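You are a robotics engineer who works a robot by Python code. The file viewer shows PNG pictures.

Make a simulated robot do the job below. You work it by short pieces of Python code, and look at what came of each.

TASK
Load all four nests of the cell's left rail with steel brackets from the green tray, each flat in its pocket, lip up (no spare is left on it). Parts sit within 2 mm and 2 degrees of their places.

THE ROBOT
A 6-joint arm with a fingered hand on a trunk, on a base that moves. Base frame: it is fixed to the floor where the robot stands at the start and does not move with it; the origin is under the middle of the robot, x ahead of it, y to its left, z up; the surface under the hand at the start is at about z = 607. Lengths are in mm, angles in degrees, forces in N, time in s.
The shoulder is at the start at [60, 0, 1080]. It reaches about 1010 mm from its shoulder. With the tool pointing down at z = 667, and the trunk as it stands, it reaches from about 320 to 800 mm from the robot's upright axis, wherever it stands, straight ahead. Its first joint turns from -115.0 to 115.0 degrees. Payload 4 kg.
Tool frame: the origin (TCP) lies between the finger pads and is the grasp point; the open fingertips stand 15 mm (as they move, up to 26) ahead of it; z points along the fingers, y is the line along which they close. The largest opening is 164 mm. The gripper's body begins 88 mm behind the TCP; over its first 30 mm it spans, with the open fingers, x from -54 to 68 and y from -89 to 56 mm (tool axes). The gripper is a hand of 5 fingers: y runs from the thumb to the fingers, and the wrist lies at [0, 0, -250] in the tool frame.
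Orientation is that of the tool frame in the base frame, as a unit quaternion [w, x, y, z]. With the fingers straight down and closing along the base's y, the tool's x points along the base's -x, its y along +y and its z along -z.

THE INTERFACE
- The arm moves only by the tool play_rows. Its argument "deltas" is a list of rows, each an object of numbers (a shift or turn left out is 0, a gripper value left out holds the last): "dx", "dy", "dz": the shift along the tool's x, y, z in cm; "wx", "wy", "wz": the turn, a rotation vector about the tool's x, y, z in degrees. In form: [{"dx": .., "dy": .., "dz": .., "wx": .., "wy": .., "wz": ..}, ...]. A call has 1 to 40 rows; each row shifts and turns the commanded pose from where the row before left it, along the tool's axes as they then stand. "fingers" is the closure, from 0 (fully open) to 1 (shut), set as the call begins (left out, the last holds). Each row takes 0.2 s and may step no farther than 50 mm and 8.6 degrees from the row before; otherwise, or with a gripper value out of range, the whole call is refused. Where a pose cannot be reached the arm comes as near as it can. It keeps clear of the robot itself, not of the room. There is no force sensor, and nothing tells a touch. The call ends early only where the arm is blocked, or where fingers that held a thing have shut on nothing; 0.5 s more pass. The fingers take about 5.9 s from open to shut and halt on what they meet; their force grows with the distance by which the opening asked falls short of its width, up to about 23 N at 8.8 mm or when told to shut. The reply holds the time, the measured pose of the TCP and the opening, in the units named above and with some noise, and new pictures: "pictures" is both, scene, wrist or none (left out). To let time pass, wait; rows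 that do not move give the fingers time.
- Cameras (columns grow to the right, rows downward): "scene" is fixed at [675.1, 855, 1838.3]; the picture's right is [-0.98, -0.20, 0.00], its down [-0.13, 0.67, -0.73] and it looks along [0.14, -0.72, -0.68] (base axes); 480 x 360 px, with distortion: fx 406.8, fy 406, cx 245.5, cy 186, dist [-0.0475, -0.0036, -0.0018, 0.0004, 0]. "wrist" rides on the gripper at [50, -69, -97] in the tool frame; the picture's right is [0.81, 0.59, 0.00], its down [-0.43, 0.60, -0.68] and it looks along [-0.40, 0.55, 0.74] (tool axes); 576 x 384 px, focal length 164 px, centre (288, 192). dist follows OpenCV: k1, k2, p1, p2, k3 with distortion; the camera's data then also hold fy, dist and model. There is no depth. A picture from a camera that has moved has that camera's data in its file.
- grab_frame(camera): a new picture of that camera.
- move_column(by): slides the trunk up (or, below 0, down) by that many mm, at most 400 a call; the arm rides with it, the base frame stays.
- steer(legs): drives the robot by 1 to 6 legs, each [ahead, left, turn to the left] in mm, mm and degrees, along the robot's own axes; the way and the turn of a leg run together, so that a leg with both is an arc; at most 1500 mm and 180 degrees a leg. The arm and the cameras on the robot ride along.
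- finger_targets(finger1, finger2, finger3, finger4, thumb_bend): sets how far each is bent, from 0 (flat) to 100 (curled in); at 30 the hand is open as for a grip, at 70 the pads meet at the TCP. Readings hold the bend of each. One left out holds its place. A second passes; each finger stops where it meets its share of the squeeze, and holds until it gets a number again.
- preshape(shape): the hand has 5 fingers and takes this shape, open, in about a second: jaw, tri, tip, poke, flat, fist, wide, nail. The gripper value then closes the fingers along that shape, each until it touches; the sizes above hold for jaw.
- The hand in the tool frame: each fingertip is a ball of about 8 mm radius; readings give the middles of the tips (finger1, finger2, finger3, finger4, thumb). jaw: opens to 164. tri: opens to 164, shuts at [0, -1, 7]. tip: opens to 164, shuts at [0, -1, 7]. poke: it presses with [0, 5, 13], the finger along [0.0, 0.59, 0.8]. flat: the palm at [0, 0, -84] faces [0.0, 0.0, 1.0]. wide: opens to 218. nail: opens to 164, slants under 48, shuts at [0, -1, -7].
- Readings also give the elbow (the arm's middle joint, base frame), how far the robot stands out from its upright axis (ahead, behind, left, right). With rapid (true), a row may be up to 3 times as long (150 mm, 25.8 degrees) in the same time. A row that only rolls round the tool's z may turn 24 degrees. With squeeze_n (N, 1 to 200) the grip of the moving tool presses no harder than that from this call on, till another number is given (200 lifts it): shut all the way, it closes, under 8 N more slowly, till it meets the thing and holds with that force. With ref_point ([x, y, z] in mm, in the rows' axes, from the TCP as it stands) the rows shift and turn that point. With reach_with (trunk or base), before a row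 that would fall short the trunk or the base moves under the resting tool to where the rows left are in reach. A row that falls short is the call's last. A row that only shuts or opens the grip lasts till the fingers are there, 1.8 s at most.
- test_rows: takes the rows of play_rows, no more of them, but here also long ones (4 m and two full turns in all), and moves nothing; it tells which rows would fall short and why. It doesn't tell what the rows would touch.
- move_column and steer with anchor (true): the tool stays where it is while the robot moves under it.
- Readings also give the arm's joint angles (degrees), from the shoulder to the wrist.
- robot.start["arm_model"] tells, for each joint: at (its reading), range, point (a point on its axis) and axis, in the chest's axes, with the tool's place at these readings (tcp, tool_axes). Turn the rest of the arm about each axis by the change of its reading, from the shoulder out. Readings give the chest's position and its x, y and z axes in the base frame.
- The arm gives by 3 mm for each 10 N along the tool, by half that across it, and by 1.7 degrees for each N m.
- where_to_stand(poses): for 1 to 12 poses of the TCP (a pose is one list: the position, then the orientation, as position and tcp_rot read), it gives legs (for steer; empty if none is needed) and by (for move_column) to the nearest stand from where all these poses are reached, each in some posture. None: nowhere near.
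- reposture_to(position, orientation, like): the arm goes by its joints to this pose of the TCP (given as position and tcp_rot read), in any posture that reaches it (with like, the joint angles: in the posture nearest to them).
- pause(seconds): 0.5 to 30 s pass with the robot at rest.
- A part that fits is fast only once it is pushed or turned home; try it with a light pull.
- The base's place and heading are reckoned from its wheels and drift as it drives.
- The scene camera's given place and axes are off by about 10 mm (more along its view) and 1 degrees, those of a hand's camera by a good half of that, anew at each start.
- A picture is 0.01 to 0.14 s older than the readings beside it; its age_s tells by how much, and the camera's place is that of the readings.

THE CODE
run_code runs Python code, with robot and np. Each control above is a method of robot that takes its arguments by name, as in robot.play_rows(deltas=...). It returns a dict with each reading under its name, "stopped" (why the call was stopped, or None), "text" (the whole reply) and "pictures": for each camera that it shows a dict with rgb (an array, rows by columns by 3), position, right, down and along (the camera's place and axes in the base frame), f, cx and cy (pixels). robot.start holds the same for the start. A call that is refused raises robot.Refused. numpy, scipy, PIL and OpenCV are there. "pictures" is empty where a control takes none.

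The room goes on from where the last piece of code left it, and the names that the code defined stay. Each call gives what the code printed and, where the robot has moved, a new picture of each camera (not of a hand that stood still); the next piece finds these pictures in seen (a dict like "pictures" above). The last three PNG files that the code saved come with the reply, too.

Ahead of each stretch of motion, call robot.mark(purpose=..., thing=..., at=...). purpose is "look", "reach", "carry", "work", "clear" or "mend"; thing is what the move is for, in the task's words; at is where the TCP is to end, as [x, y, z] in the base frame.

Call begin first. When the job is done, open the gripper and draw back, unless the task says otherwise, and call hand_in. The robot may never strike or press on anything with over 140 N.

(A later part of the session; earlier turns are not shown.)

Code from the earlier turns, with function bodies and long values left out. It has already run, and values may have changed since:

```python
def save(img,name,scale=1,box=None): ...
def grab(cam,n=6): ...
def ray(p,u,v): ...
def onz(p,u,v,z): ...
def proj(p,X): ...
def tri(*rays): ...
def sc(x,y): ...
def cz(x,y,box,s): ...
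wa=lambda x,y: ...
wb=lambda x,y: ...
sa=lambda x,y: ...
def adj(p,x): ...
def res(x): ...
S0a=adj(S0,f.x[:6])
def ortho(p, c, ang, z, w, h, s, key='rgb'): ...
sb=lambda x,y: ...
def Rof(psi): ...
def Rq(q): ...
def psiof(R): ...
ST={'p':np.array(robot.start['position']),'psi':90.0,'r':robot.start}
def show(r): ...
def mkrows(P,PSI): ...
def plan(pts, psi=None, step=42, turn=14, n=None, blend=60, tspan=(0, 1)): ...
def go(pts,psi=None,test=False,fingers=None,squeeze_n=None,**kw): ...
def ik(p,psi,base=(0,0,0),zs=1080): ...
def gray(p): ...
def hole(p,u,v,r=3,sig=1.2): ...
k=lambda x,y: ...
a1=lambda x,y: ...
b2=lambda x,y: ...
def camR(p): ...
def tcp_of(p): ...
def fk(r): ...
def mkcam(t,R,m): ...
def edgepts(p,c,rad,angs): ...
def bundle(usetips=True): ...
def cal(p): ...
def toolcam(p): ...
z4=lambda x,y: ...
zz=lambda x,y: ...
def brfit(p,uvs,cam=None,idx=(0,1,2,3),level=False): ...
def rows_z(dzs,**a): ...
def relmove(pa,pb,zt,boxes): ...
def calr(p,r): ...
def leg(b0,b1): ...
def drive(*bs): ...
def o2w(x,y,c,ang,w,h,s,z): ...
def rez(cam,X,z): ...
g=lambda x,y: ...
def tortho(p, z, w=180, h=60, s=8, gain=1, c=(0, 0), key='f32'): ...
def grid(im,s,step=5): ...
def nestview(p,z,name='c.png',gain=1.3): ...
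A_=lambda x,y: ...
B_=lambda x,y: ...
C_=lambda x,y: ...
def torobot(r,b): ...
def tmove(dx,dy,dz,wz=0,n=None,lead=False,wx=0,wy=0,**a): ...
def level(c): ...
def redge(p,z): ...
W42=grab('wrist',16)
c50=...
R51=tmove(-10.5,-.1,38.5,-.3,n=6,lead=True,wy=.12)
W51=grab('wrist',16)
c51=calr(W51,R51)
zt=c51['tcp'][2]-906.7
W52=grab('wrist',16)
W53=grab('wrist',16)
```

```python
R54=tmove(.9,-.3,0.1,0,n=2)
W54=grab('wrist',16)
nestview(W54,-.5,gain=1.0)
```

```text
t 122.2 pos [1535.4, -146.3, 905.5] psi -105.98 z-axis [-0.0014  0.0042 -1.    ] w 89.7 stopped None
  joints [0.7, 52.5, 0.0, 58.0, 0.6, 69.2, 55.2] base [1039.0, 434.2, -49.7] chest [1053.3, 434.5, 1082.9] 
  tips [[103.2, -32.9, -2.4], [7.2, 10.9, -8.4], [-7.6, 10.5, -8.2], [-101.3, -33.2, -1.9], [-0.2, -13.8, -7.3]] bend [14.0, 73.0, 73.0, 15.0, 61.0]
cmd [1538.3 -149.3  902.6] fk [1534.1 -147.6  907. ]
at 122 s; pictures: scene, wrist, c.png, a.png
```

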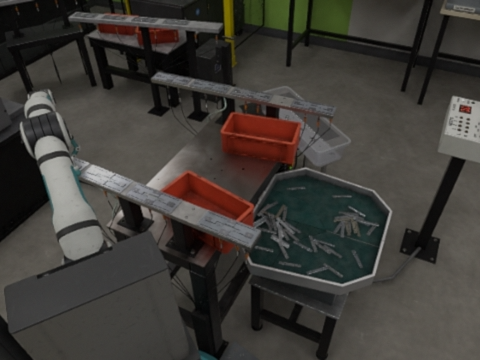

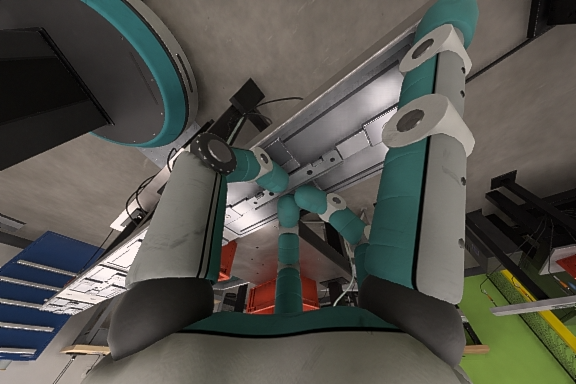

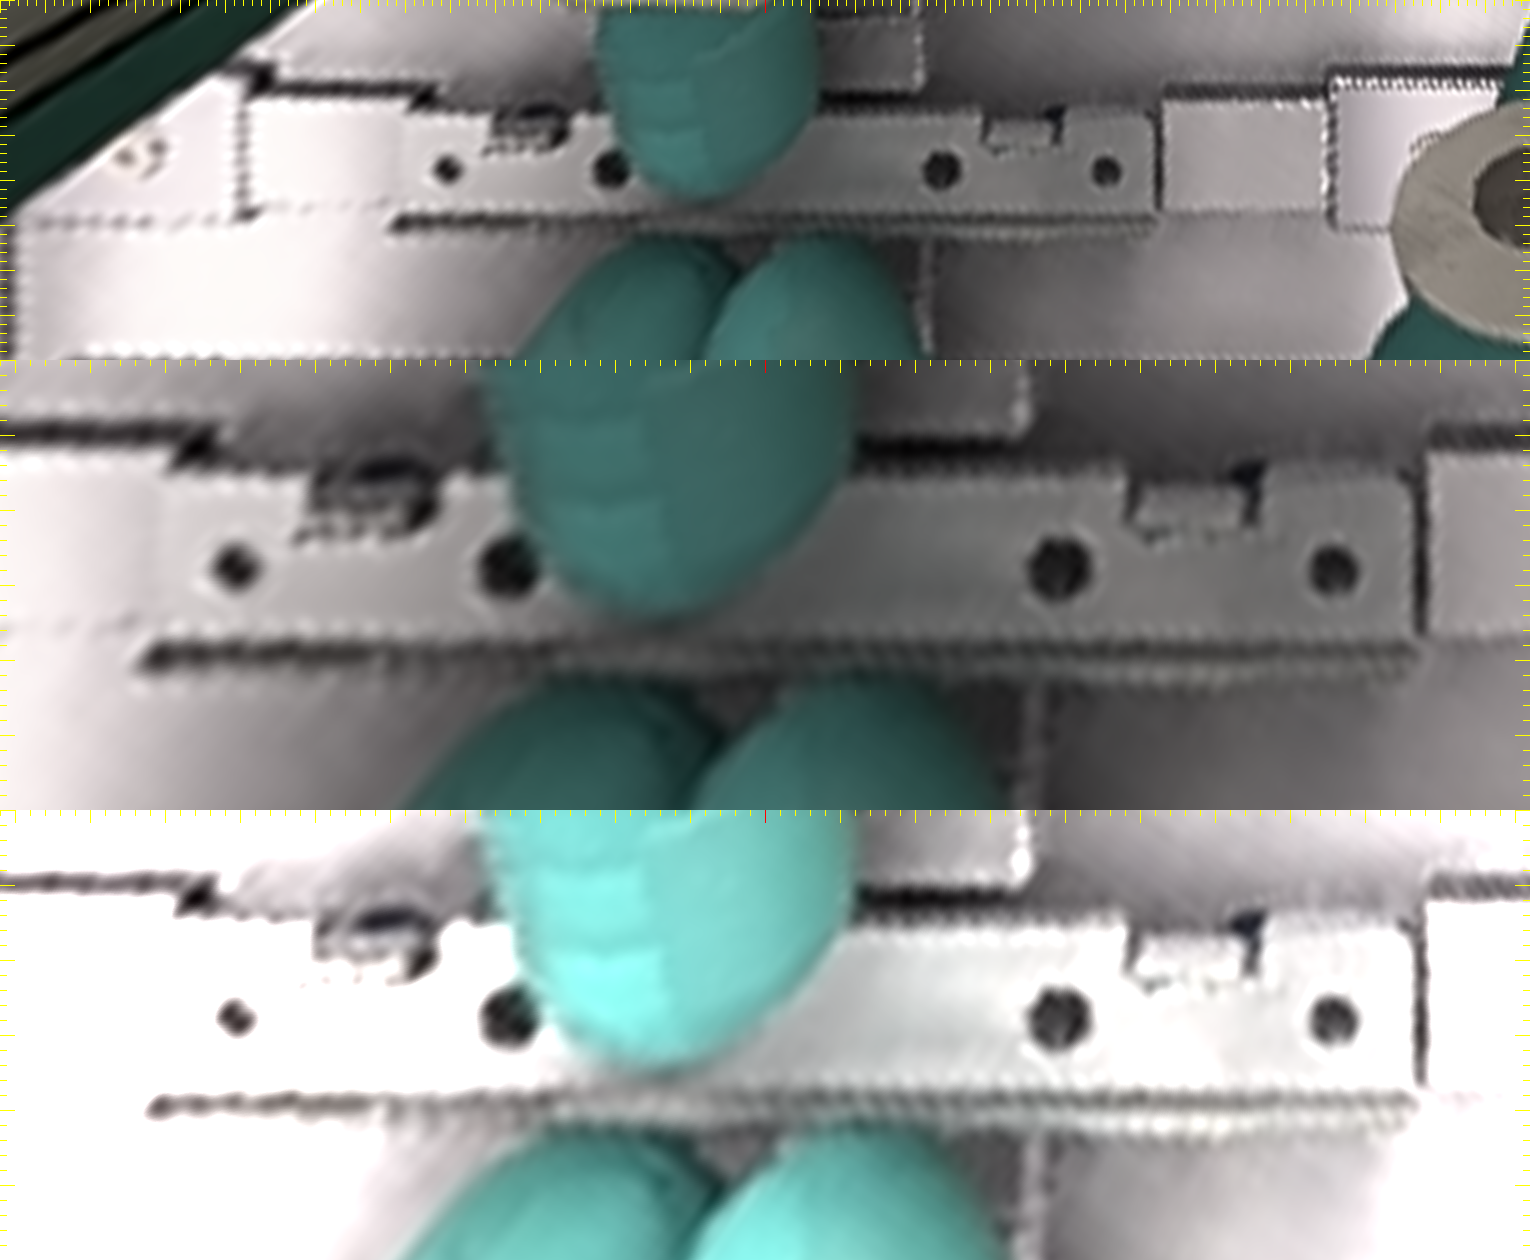

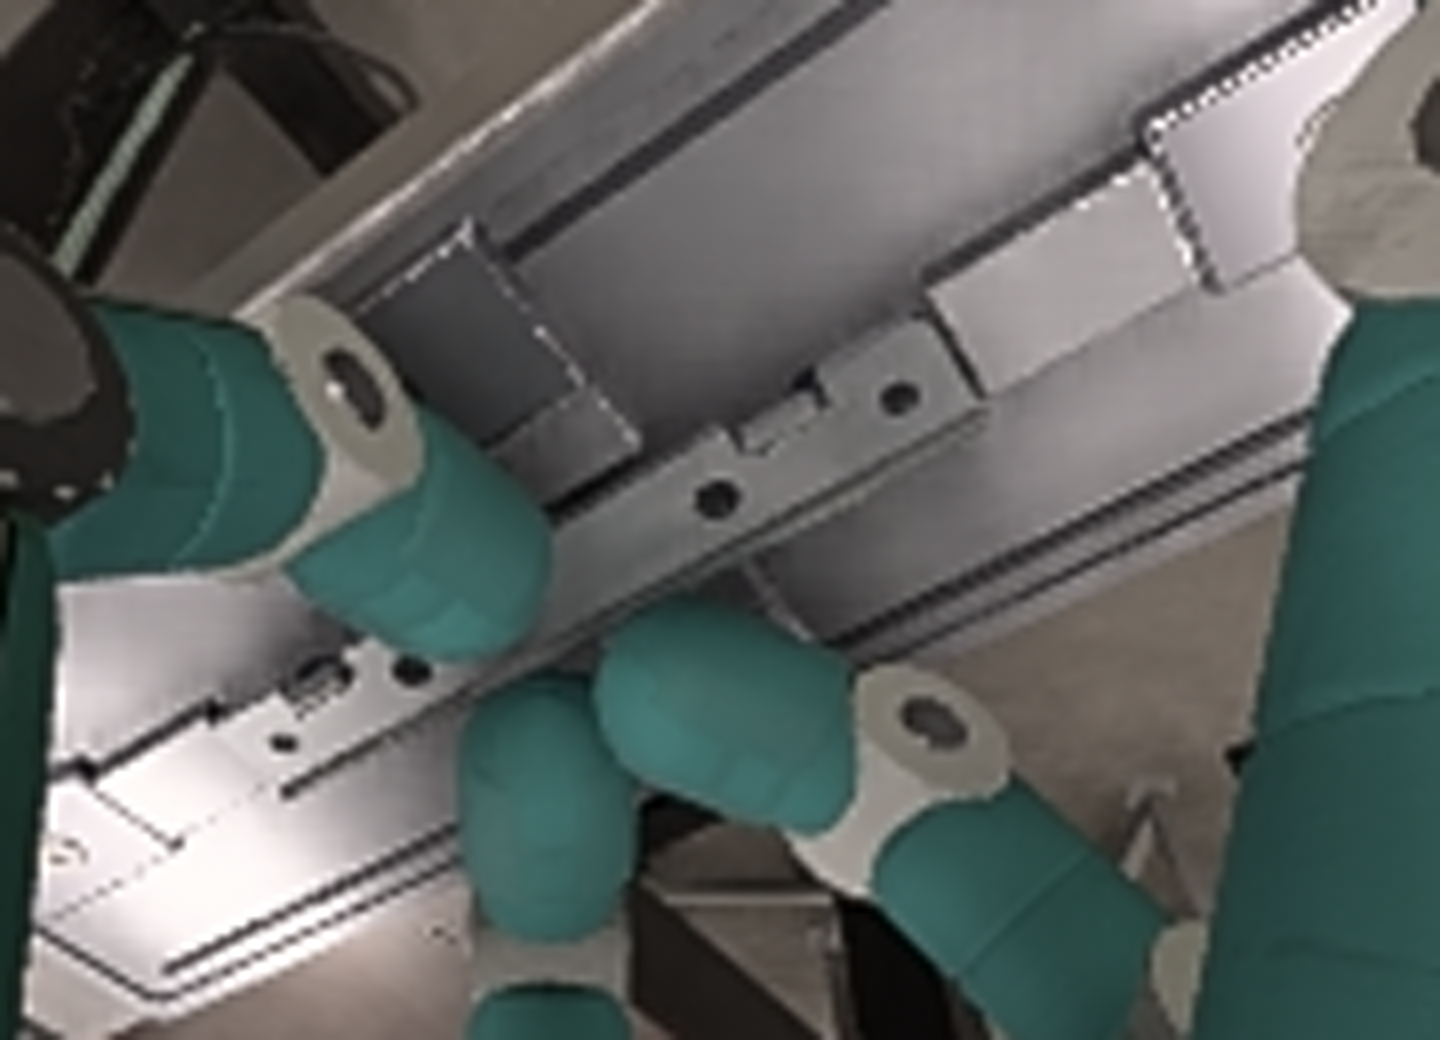

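```python
R55=tmove(0,-.85,0,0,n=2)
W55=grab('wrist',16)
def ctr(p,z=-.5):
    a=tortho(p,z,10,8,20,c=(52,-8)).astype(float).mean((1,2));y=-12+np.arange(160)/20
    b=redge(p,z);x=35+np.arange(320)/20
    return y[np.argmax(np.gradient(a))]+5.95,x[np.argmax(np.gradient(b)*(x>42.5))]
print(ctr(W42),ctr(W54),ctr(W55))
y,x=ctr(W55)
if -2.75<y<-1.9 and 43.6<x<44.5:
    robot.mark(purpose='clear',thing='steel bracket in the fourth nest',at=[1450,-60,1010])
    R56=rows_z([0,0,0],fingers=0.85)
    W56=grab('wrist',16)
    nestview(W56,-1.5,gain=1.0)
else: nestview(W55,-.5,gain=1.0)
```

```text
t 122.7 pos [1535.4, -146.1, 905.5] psi -105.98 z-axis [-4.e-03  6.e-04 -1.e+00] w 91.1 stopped None
  joints [0.6, 52.5, 0.0, 58.1, 0.5, 69.1, 55.4] base [1039.0, 434.2, -49.7] chest [1053.2, 434.4, 1082.9] 
  tips [[104.8, -34.7, -3.5], [7.2, 10.9, -8.4], [-7.6, 10.5, -8.2], [-103.0, -33.2, -2.4], [0.3, -13.0, -8.0]] bend [13.0, 73.0, 73.0, 14.0, 61.0]
cmd [1538.5 -148.5  902.6] fk [1534.5 -147.1  906.2]
(np.float64(-2.1000000000000005), np.float64(42.95)) (np.float64(-2.8999999999999995), np.float64(44.15)) (np.float64(-2.7), np.float64(44.15))
t 124.6 pos [1534.7, -145.7, 904.2] psi -106.10 z-axis [-0.0076  0.0031 -1.    ] w 24.9 stopped None
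  joints [0.6, 52.5, 0.0, 58.2, 0.5, 69.2, 55.4] base [1039.0, 434.2, -49.7] chest [1053.5, 434.3, 1082.9] 
  tips [[104.2, -34.0, -3.0], [11.2, 14.7, -9.0], [-11.6, 14.8, -9.1], [-101.1, -33.5, -1.5], [0.0, -17.7, -9.2]] bend [13.0, 72.0, 71.0, 14.0, 59.0]
at 125 s; pictures: scene, wrist, c.png, a.png
```

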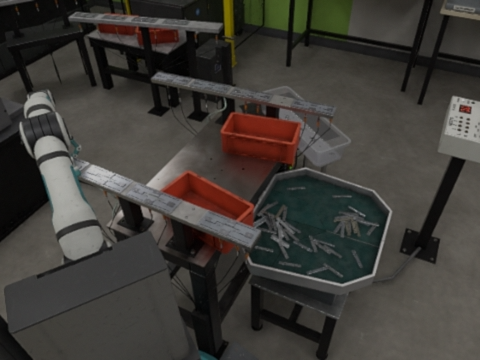

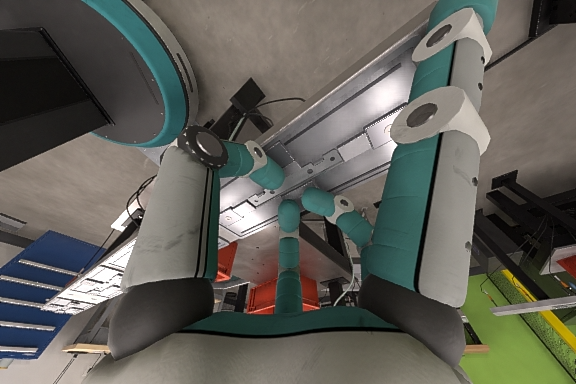

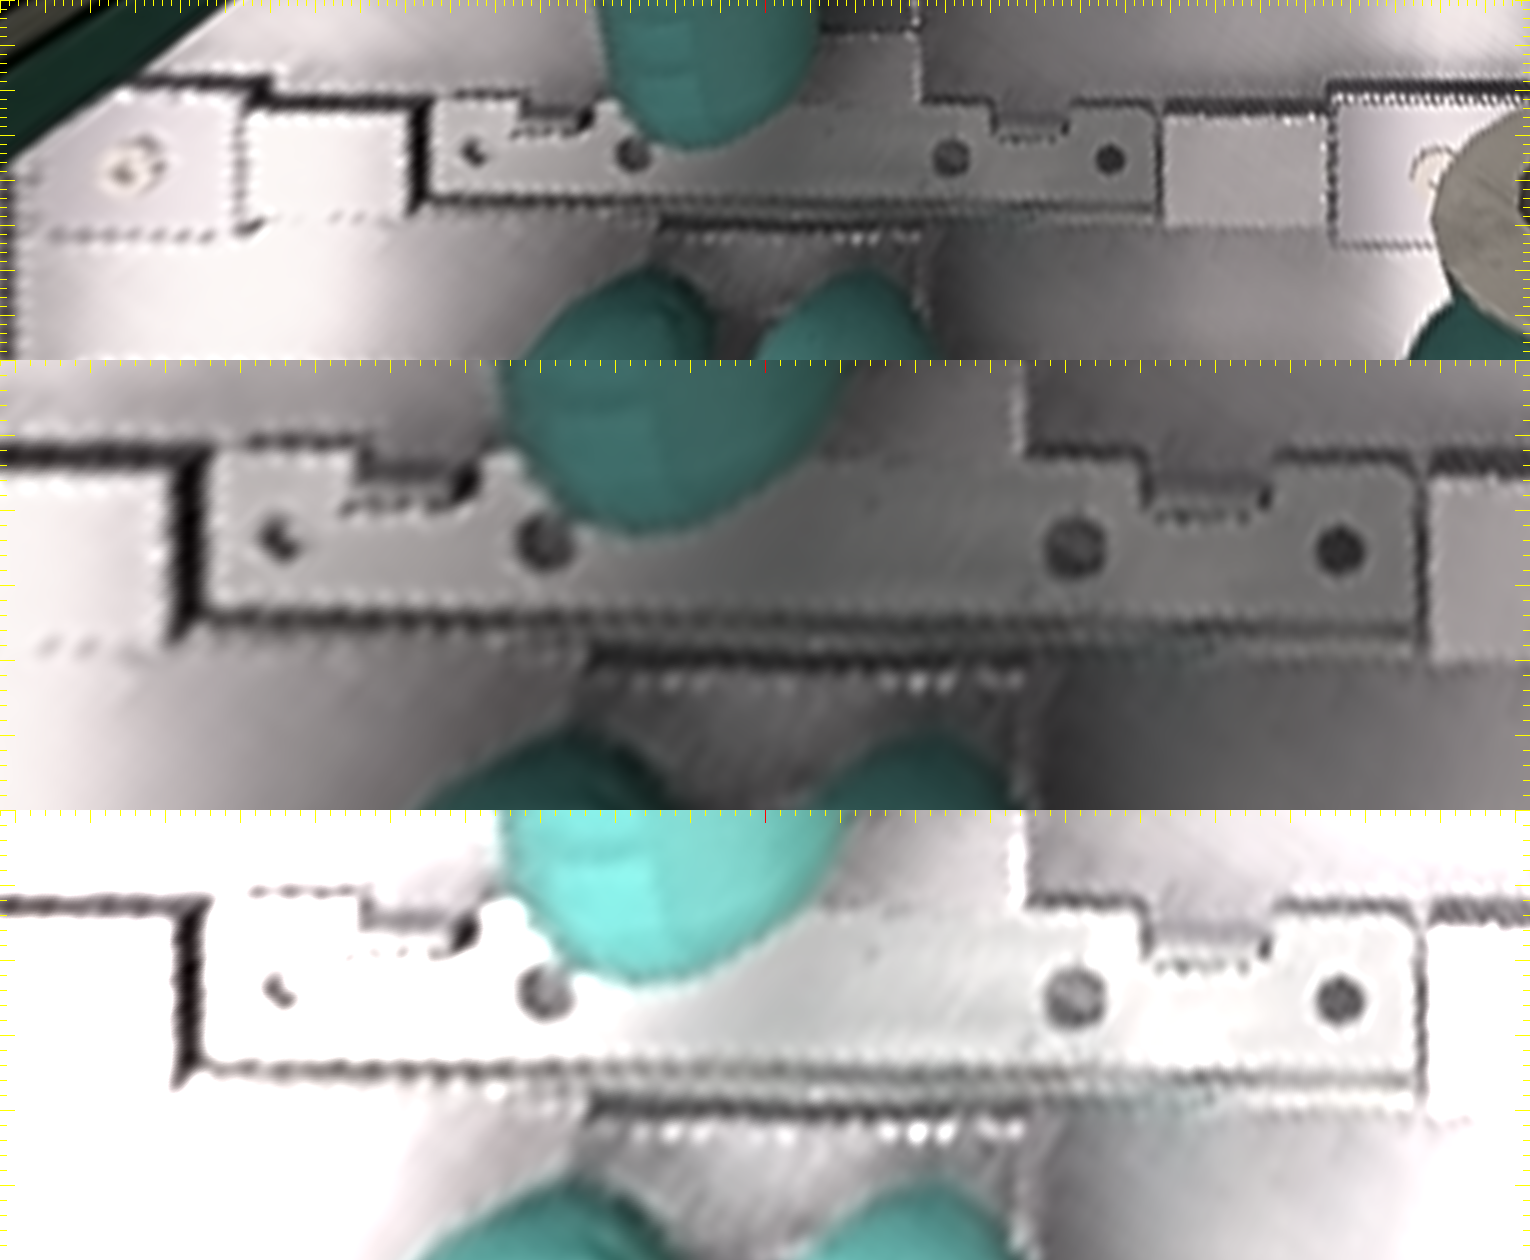

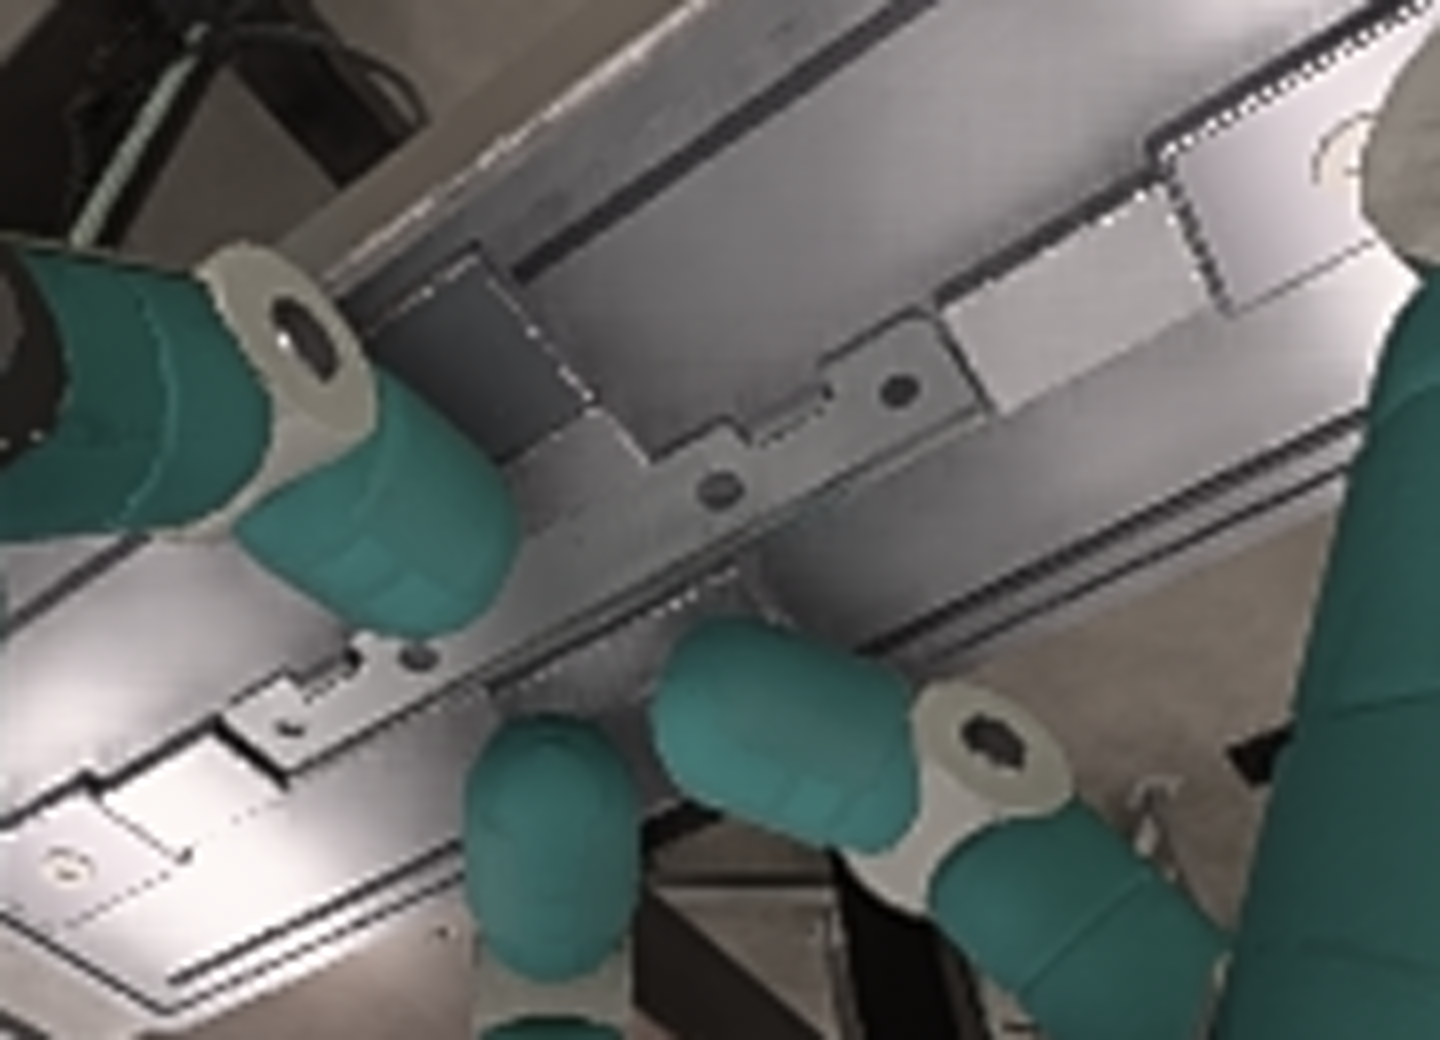

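```python
c56=calr(W56,R56);ST['p']=c56['tcp'].copy();ST['psi']=psiof(c56['R']);p=ST['p']
path=[[p[0],p[1],965],[1400,-140,1010]]
P,PSI=plan(path,None,blend=30,step=30);tr=robot.test_rows(deltas=mkrows(P,PSI))['text'];print(tr)
if tr.startswith('every'):
    robot.mark(purpose='clear',thing='left rail',at=[1400,-140,1010])
    R57=go(path,None,blend=30,step=30,fingers=0,squeeze_n=200)
    R58=robot.pause(seconds=3);show(R58)
    W58=grab('wrist',16);c58=calr(W58,R58)
    save(W58['rgb'],'a.png',2.5)
    save(ortho(c58,(1440,-118),-16.1,905,420,90,3.7),'b.png')
    S2=grab('scene',12);S2a=dict(S0a);S2a['rgb']=S2['rgb']
    save(np.vstack([ortho(s_,(1200,-62),-17.3,899,900,100,1.7) for s_ in(S0a,S2a)]+[np.hstack([ortho(s_,(590,-290),0,608,612,640,1.25) for s_ in(S0a,S2a)])]),'c.png')
```

```text
every row is in reach
fingertips at the last pose, as now bent (base frame): [[1510.0, -136.0, 1011.0], [1408.0, -157.0, 1017.0], [1386.0, -151.0, 1017.0], [1312.0, -79.0, 1010.0], [1406.0, -122.0, 1017.0]]
t 127.1 pos [1400.6, -140.0, 1008.3] psi -106.10 z-axis [-4.e-03  6.e-04 -1.e+00] w 163.3 stopped None
  joints [10.0, 31.7, 0.0, 78.2, 0.5, 70.0, 46.0] base [1039.1, 434.2, -49.7] chest [1053.1, 434.3, 1082.9] 
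  tips [[113.1, -36.6, -11.2], [53.0, 73.3, 7.0], [-52.8, 73.0, 6.1], [-112.4, -36.4, -11.1], [-0.1, -90.1, 6.4]] bend [0.0, 29.0, 30.0, 0.0, 31.0]
t 130.1 pos [1400.6, -139.9, 1008.3] psi -106.10 z-axis [-4.e-03  6.e-04 -1.e+00] w 162.9 stopped None
  joints [10.0, 31.7, 0.0, 78.2, 0.5, 70.0, 46.0] base [1039.0, 434.2, -49.7] chest [1053.1, 434.3, 1082.9] 
  tips [[113.1, -36.6, -11.2], [53.0, 73.3, 7.0], [-53.0, 72.3, 6.9], [-112.4, -36.4, -11.1], [0.3, -89.8, 6.1]] bend [0.0, 29.0, 30.0, 0.0, 31.0]
at 130 s; pictures: scene, wrist, a.png, b.png, c.png
```

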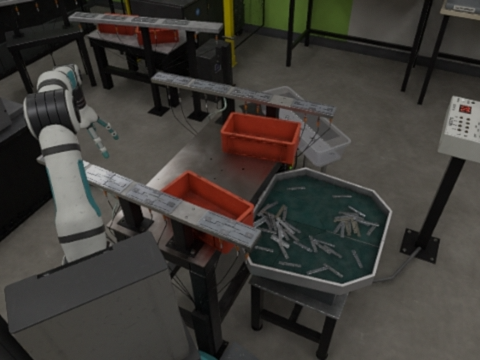

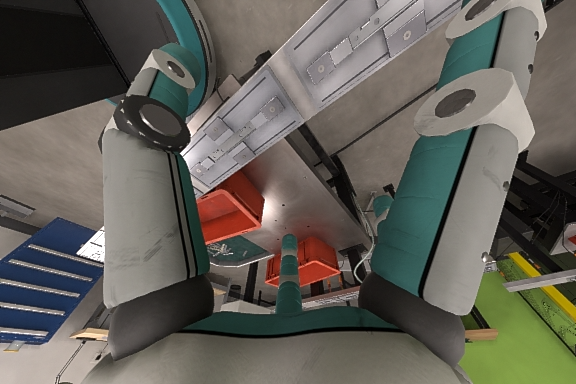

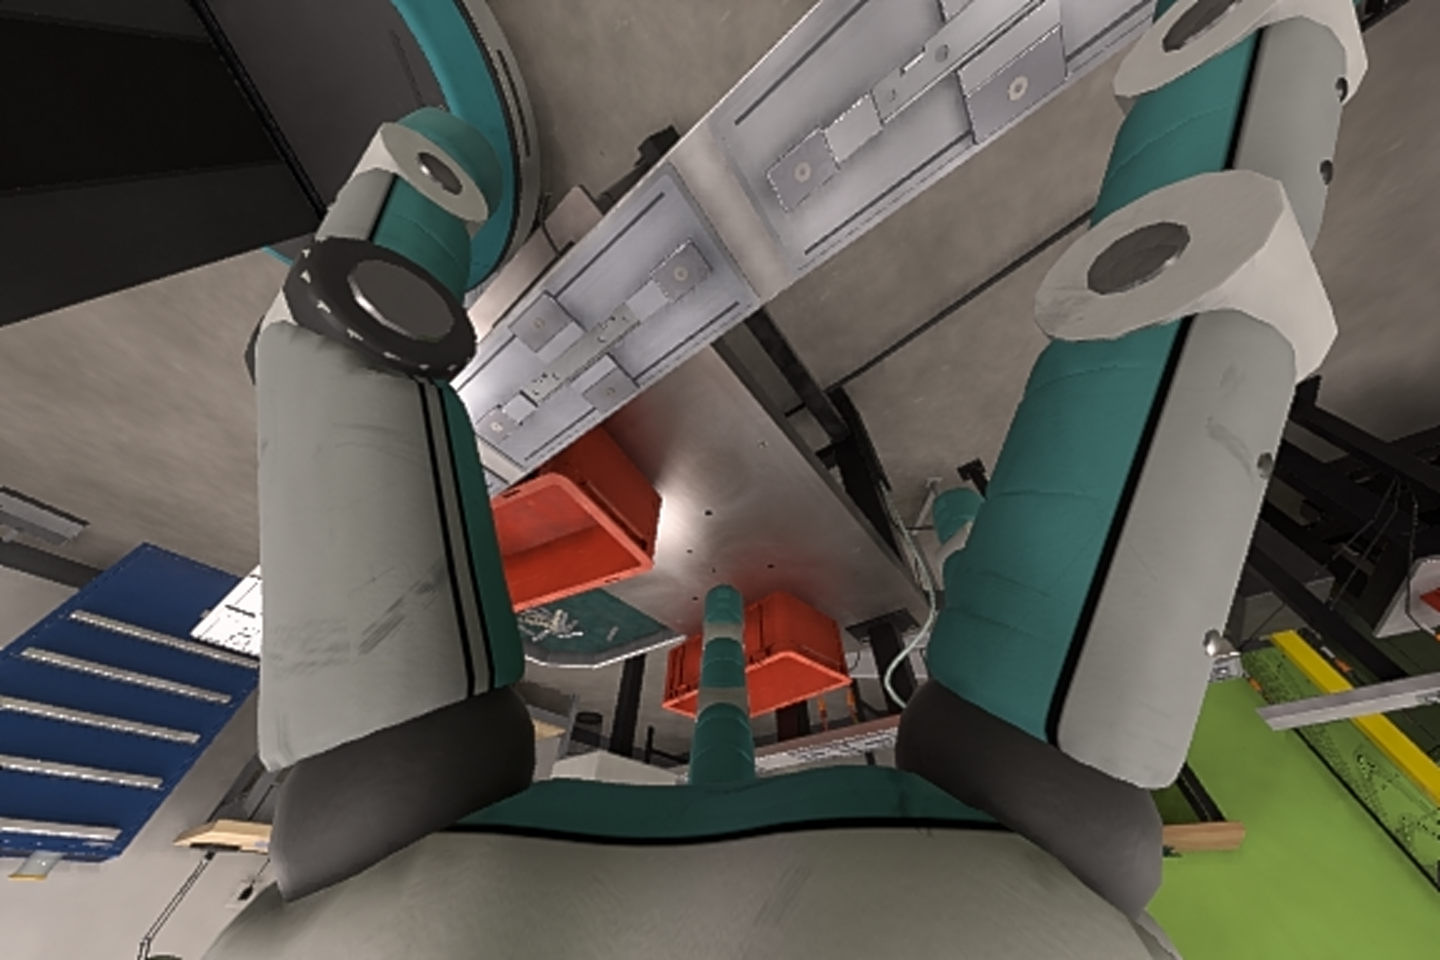

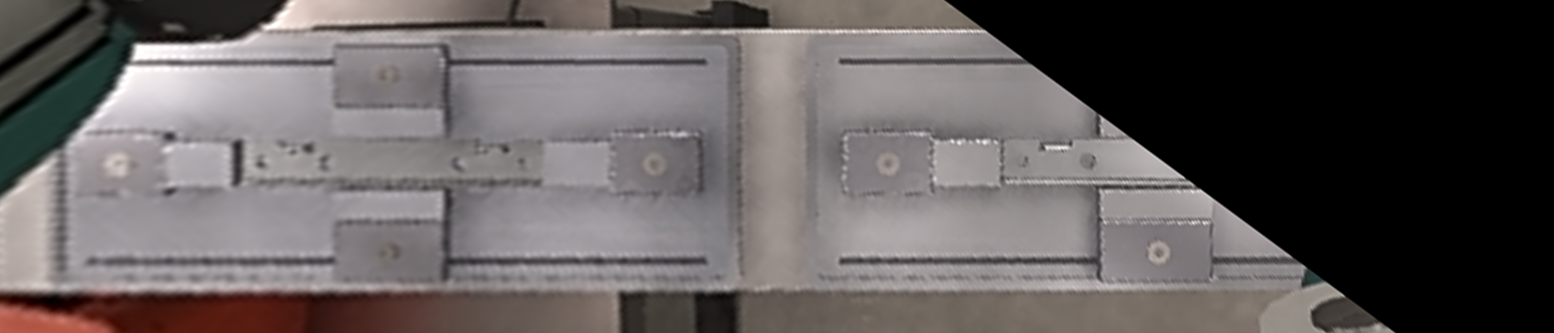

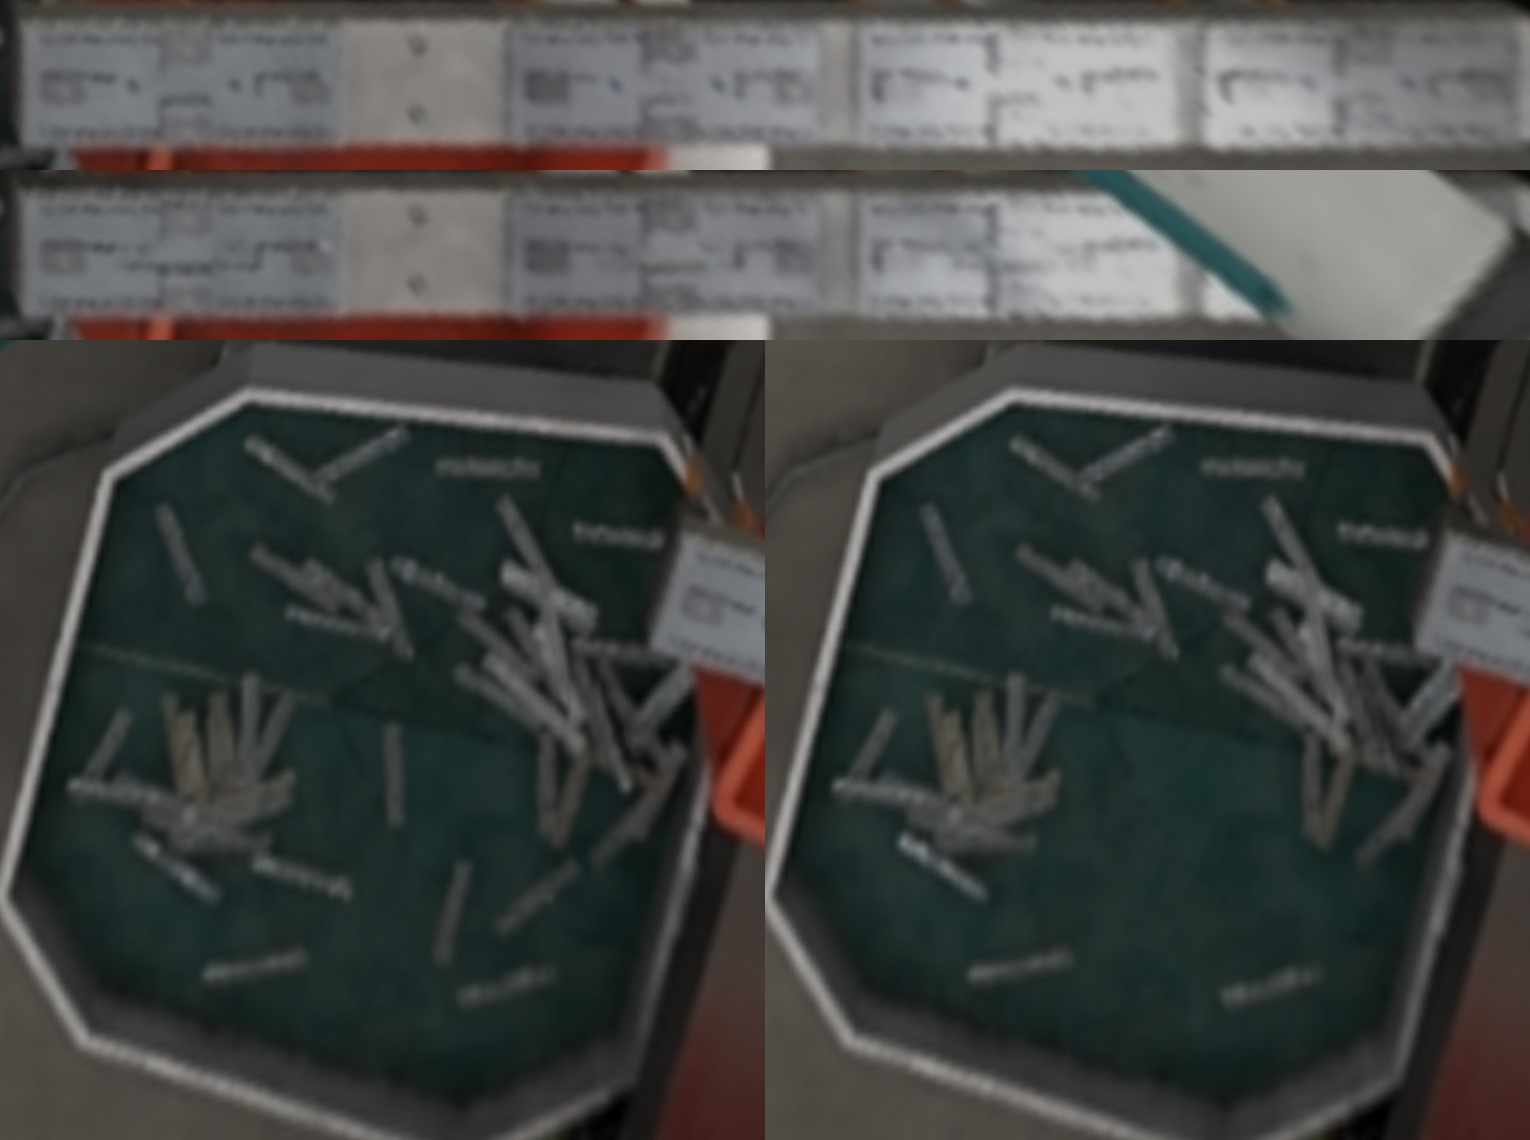

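Request:
hand_in()

```text
Handed in.
```

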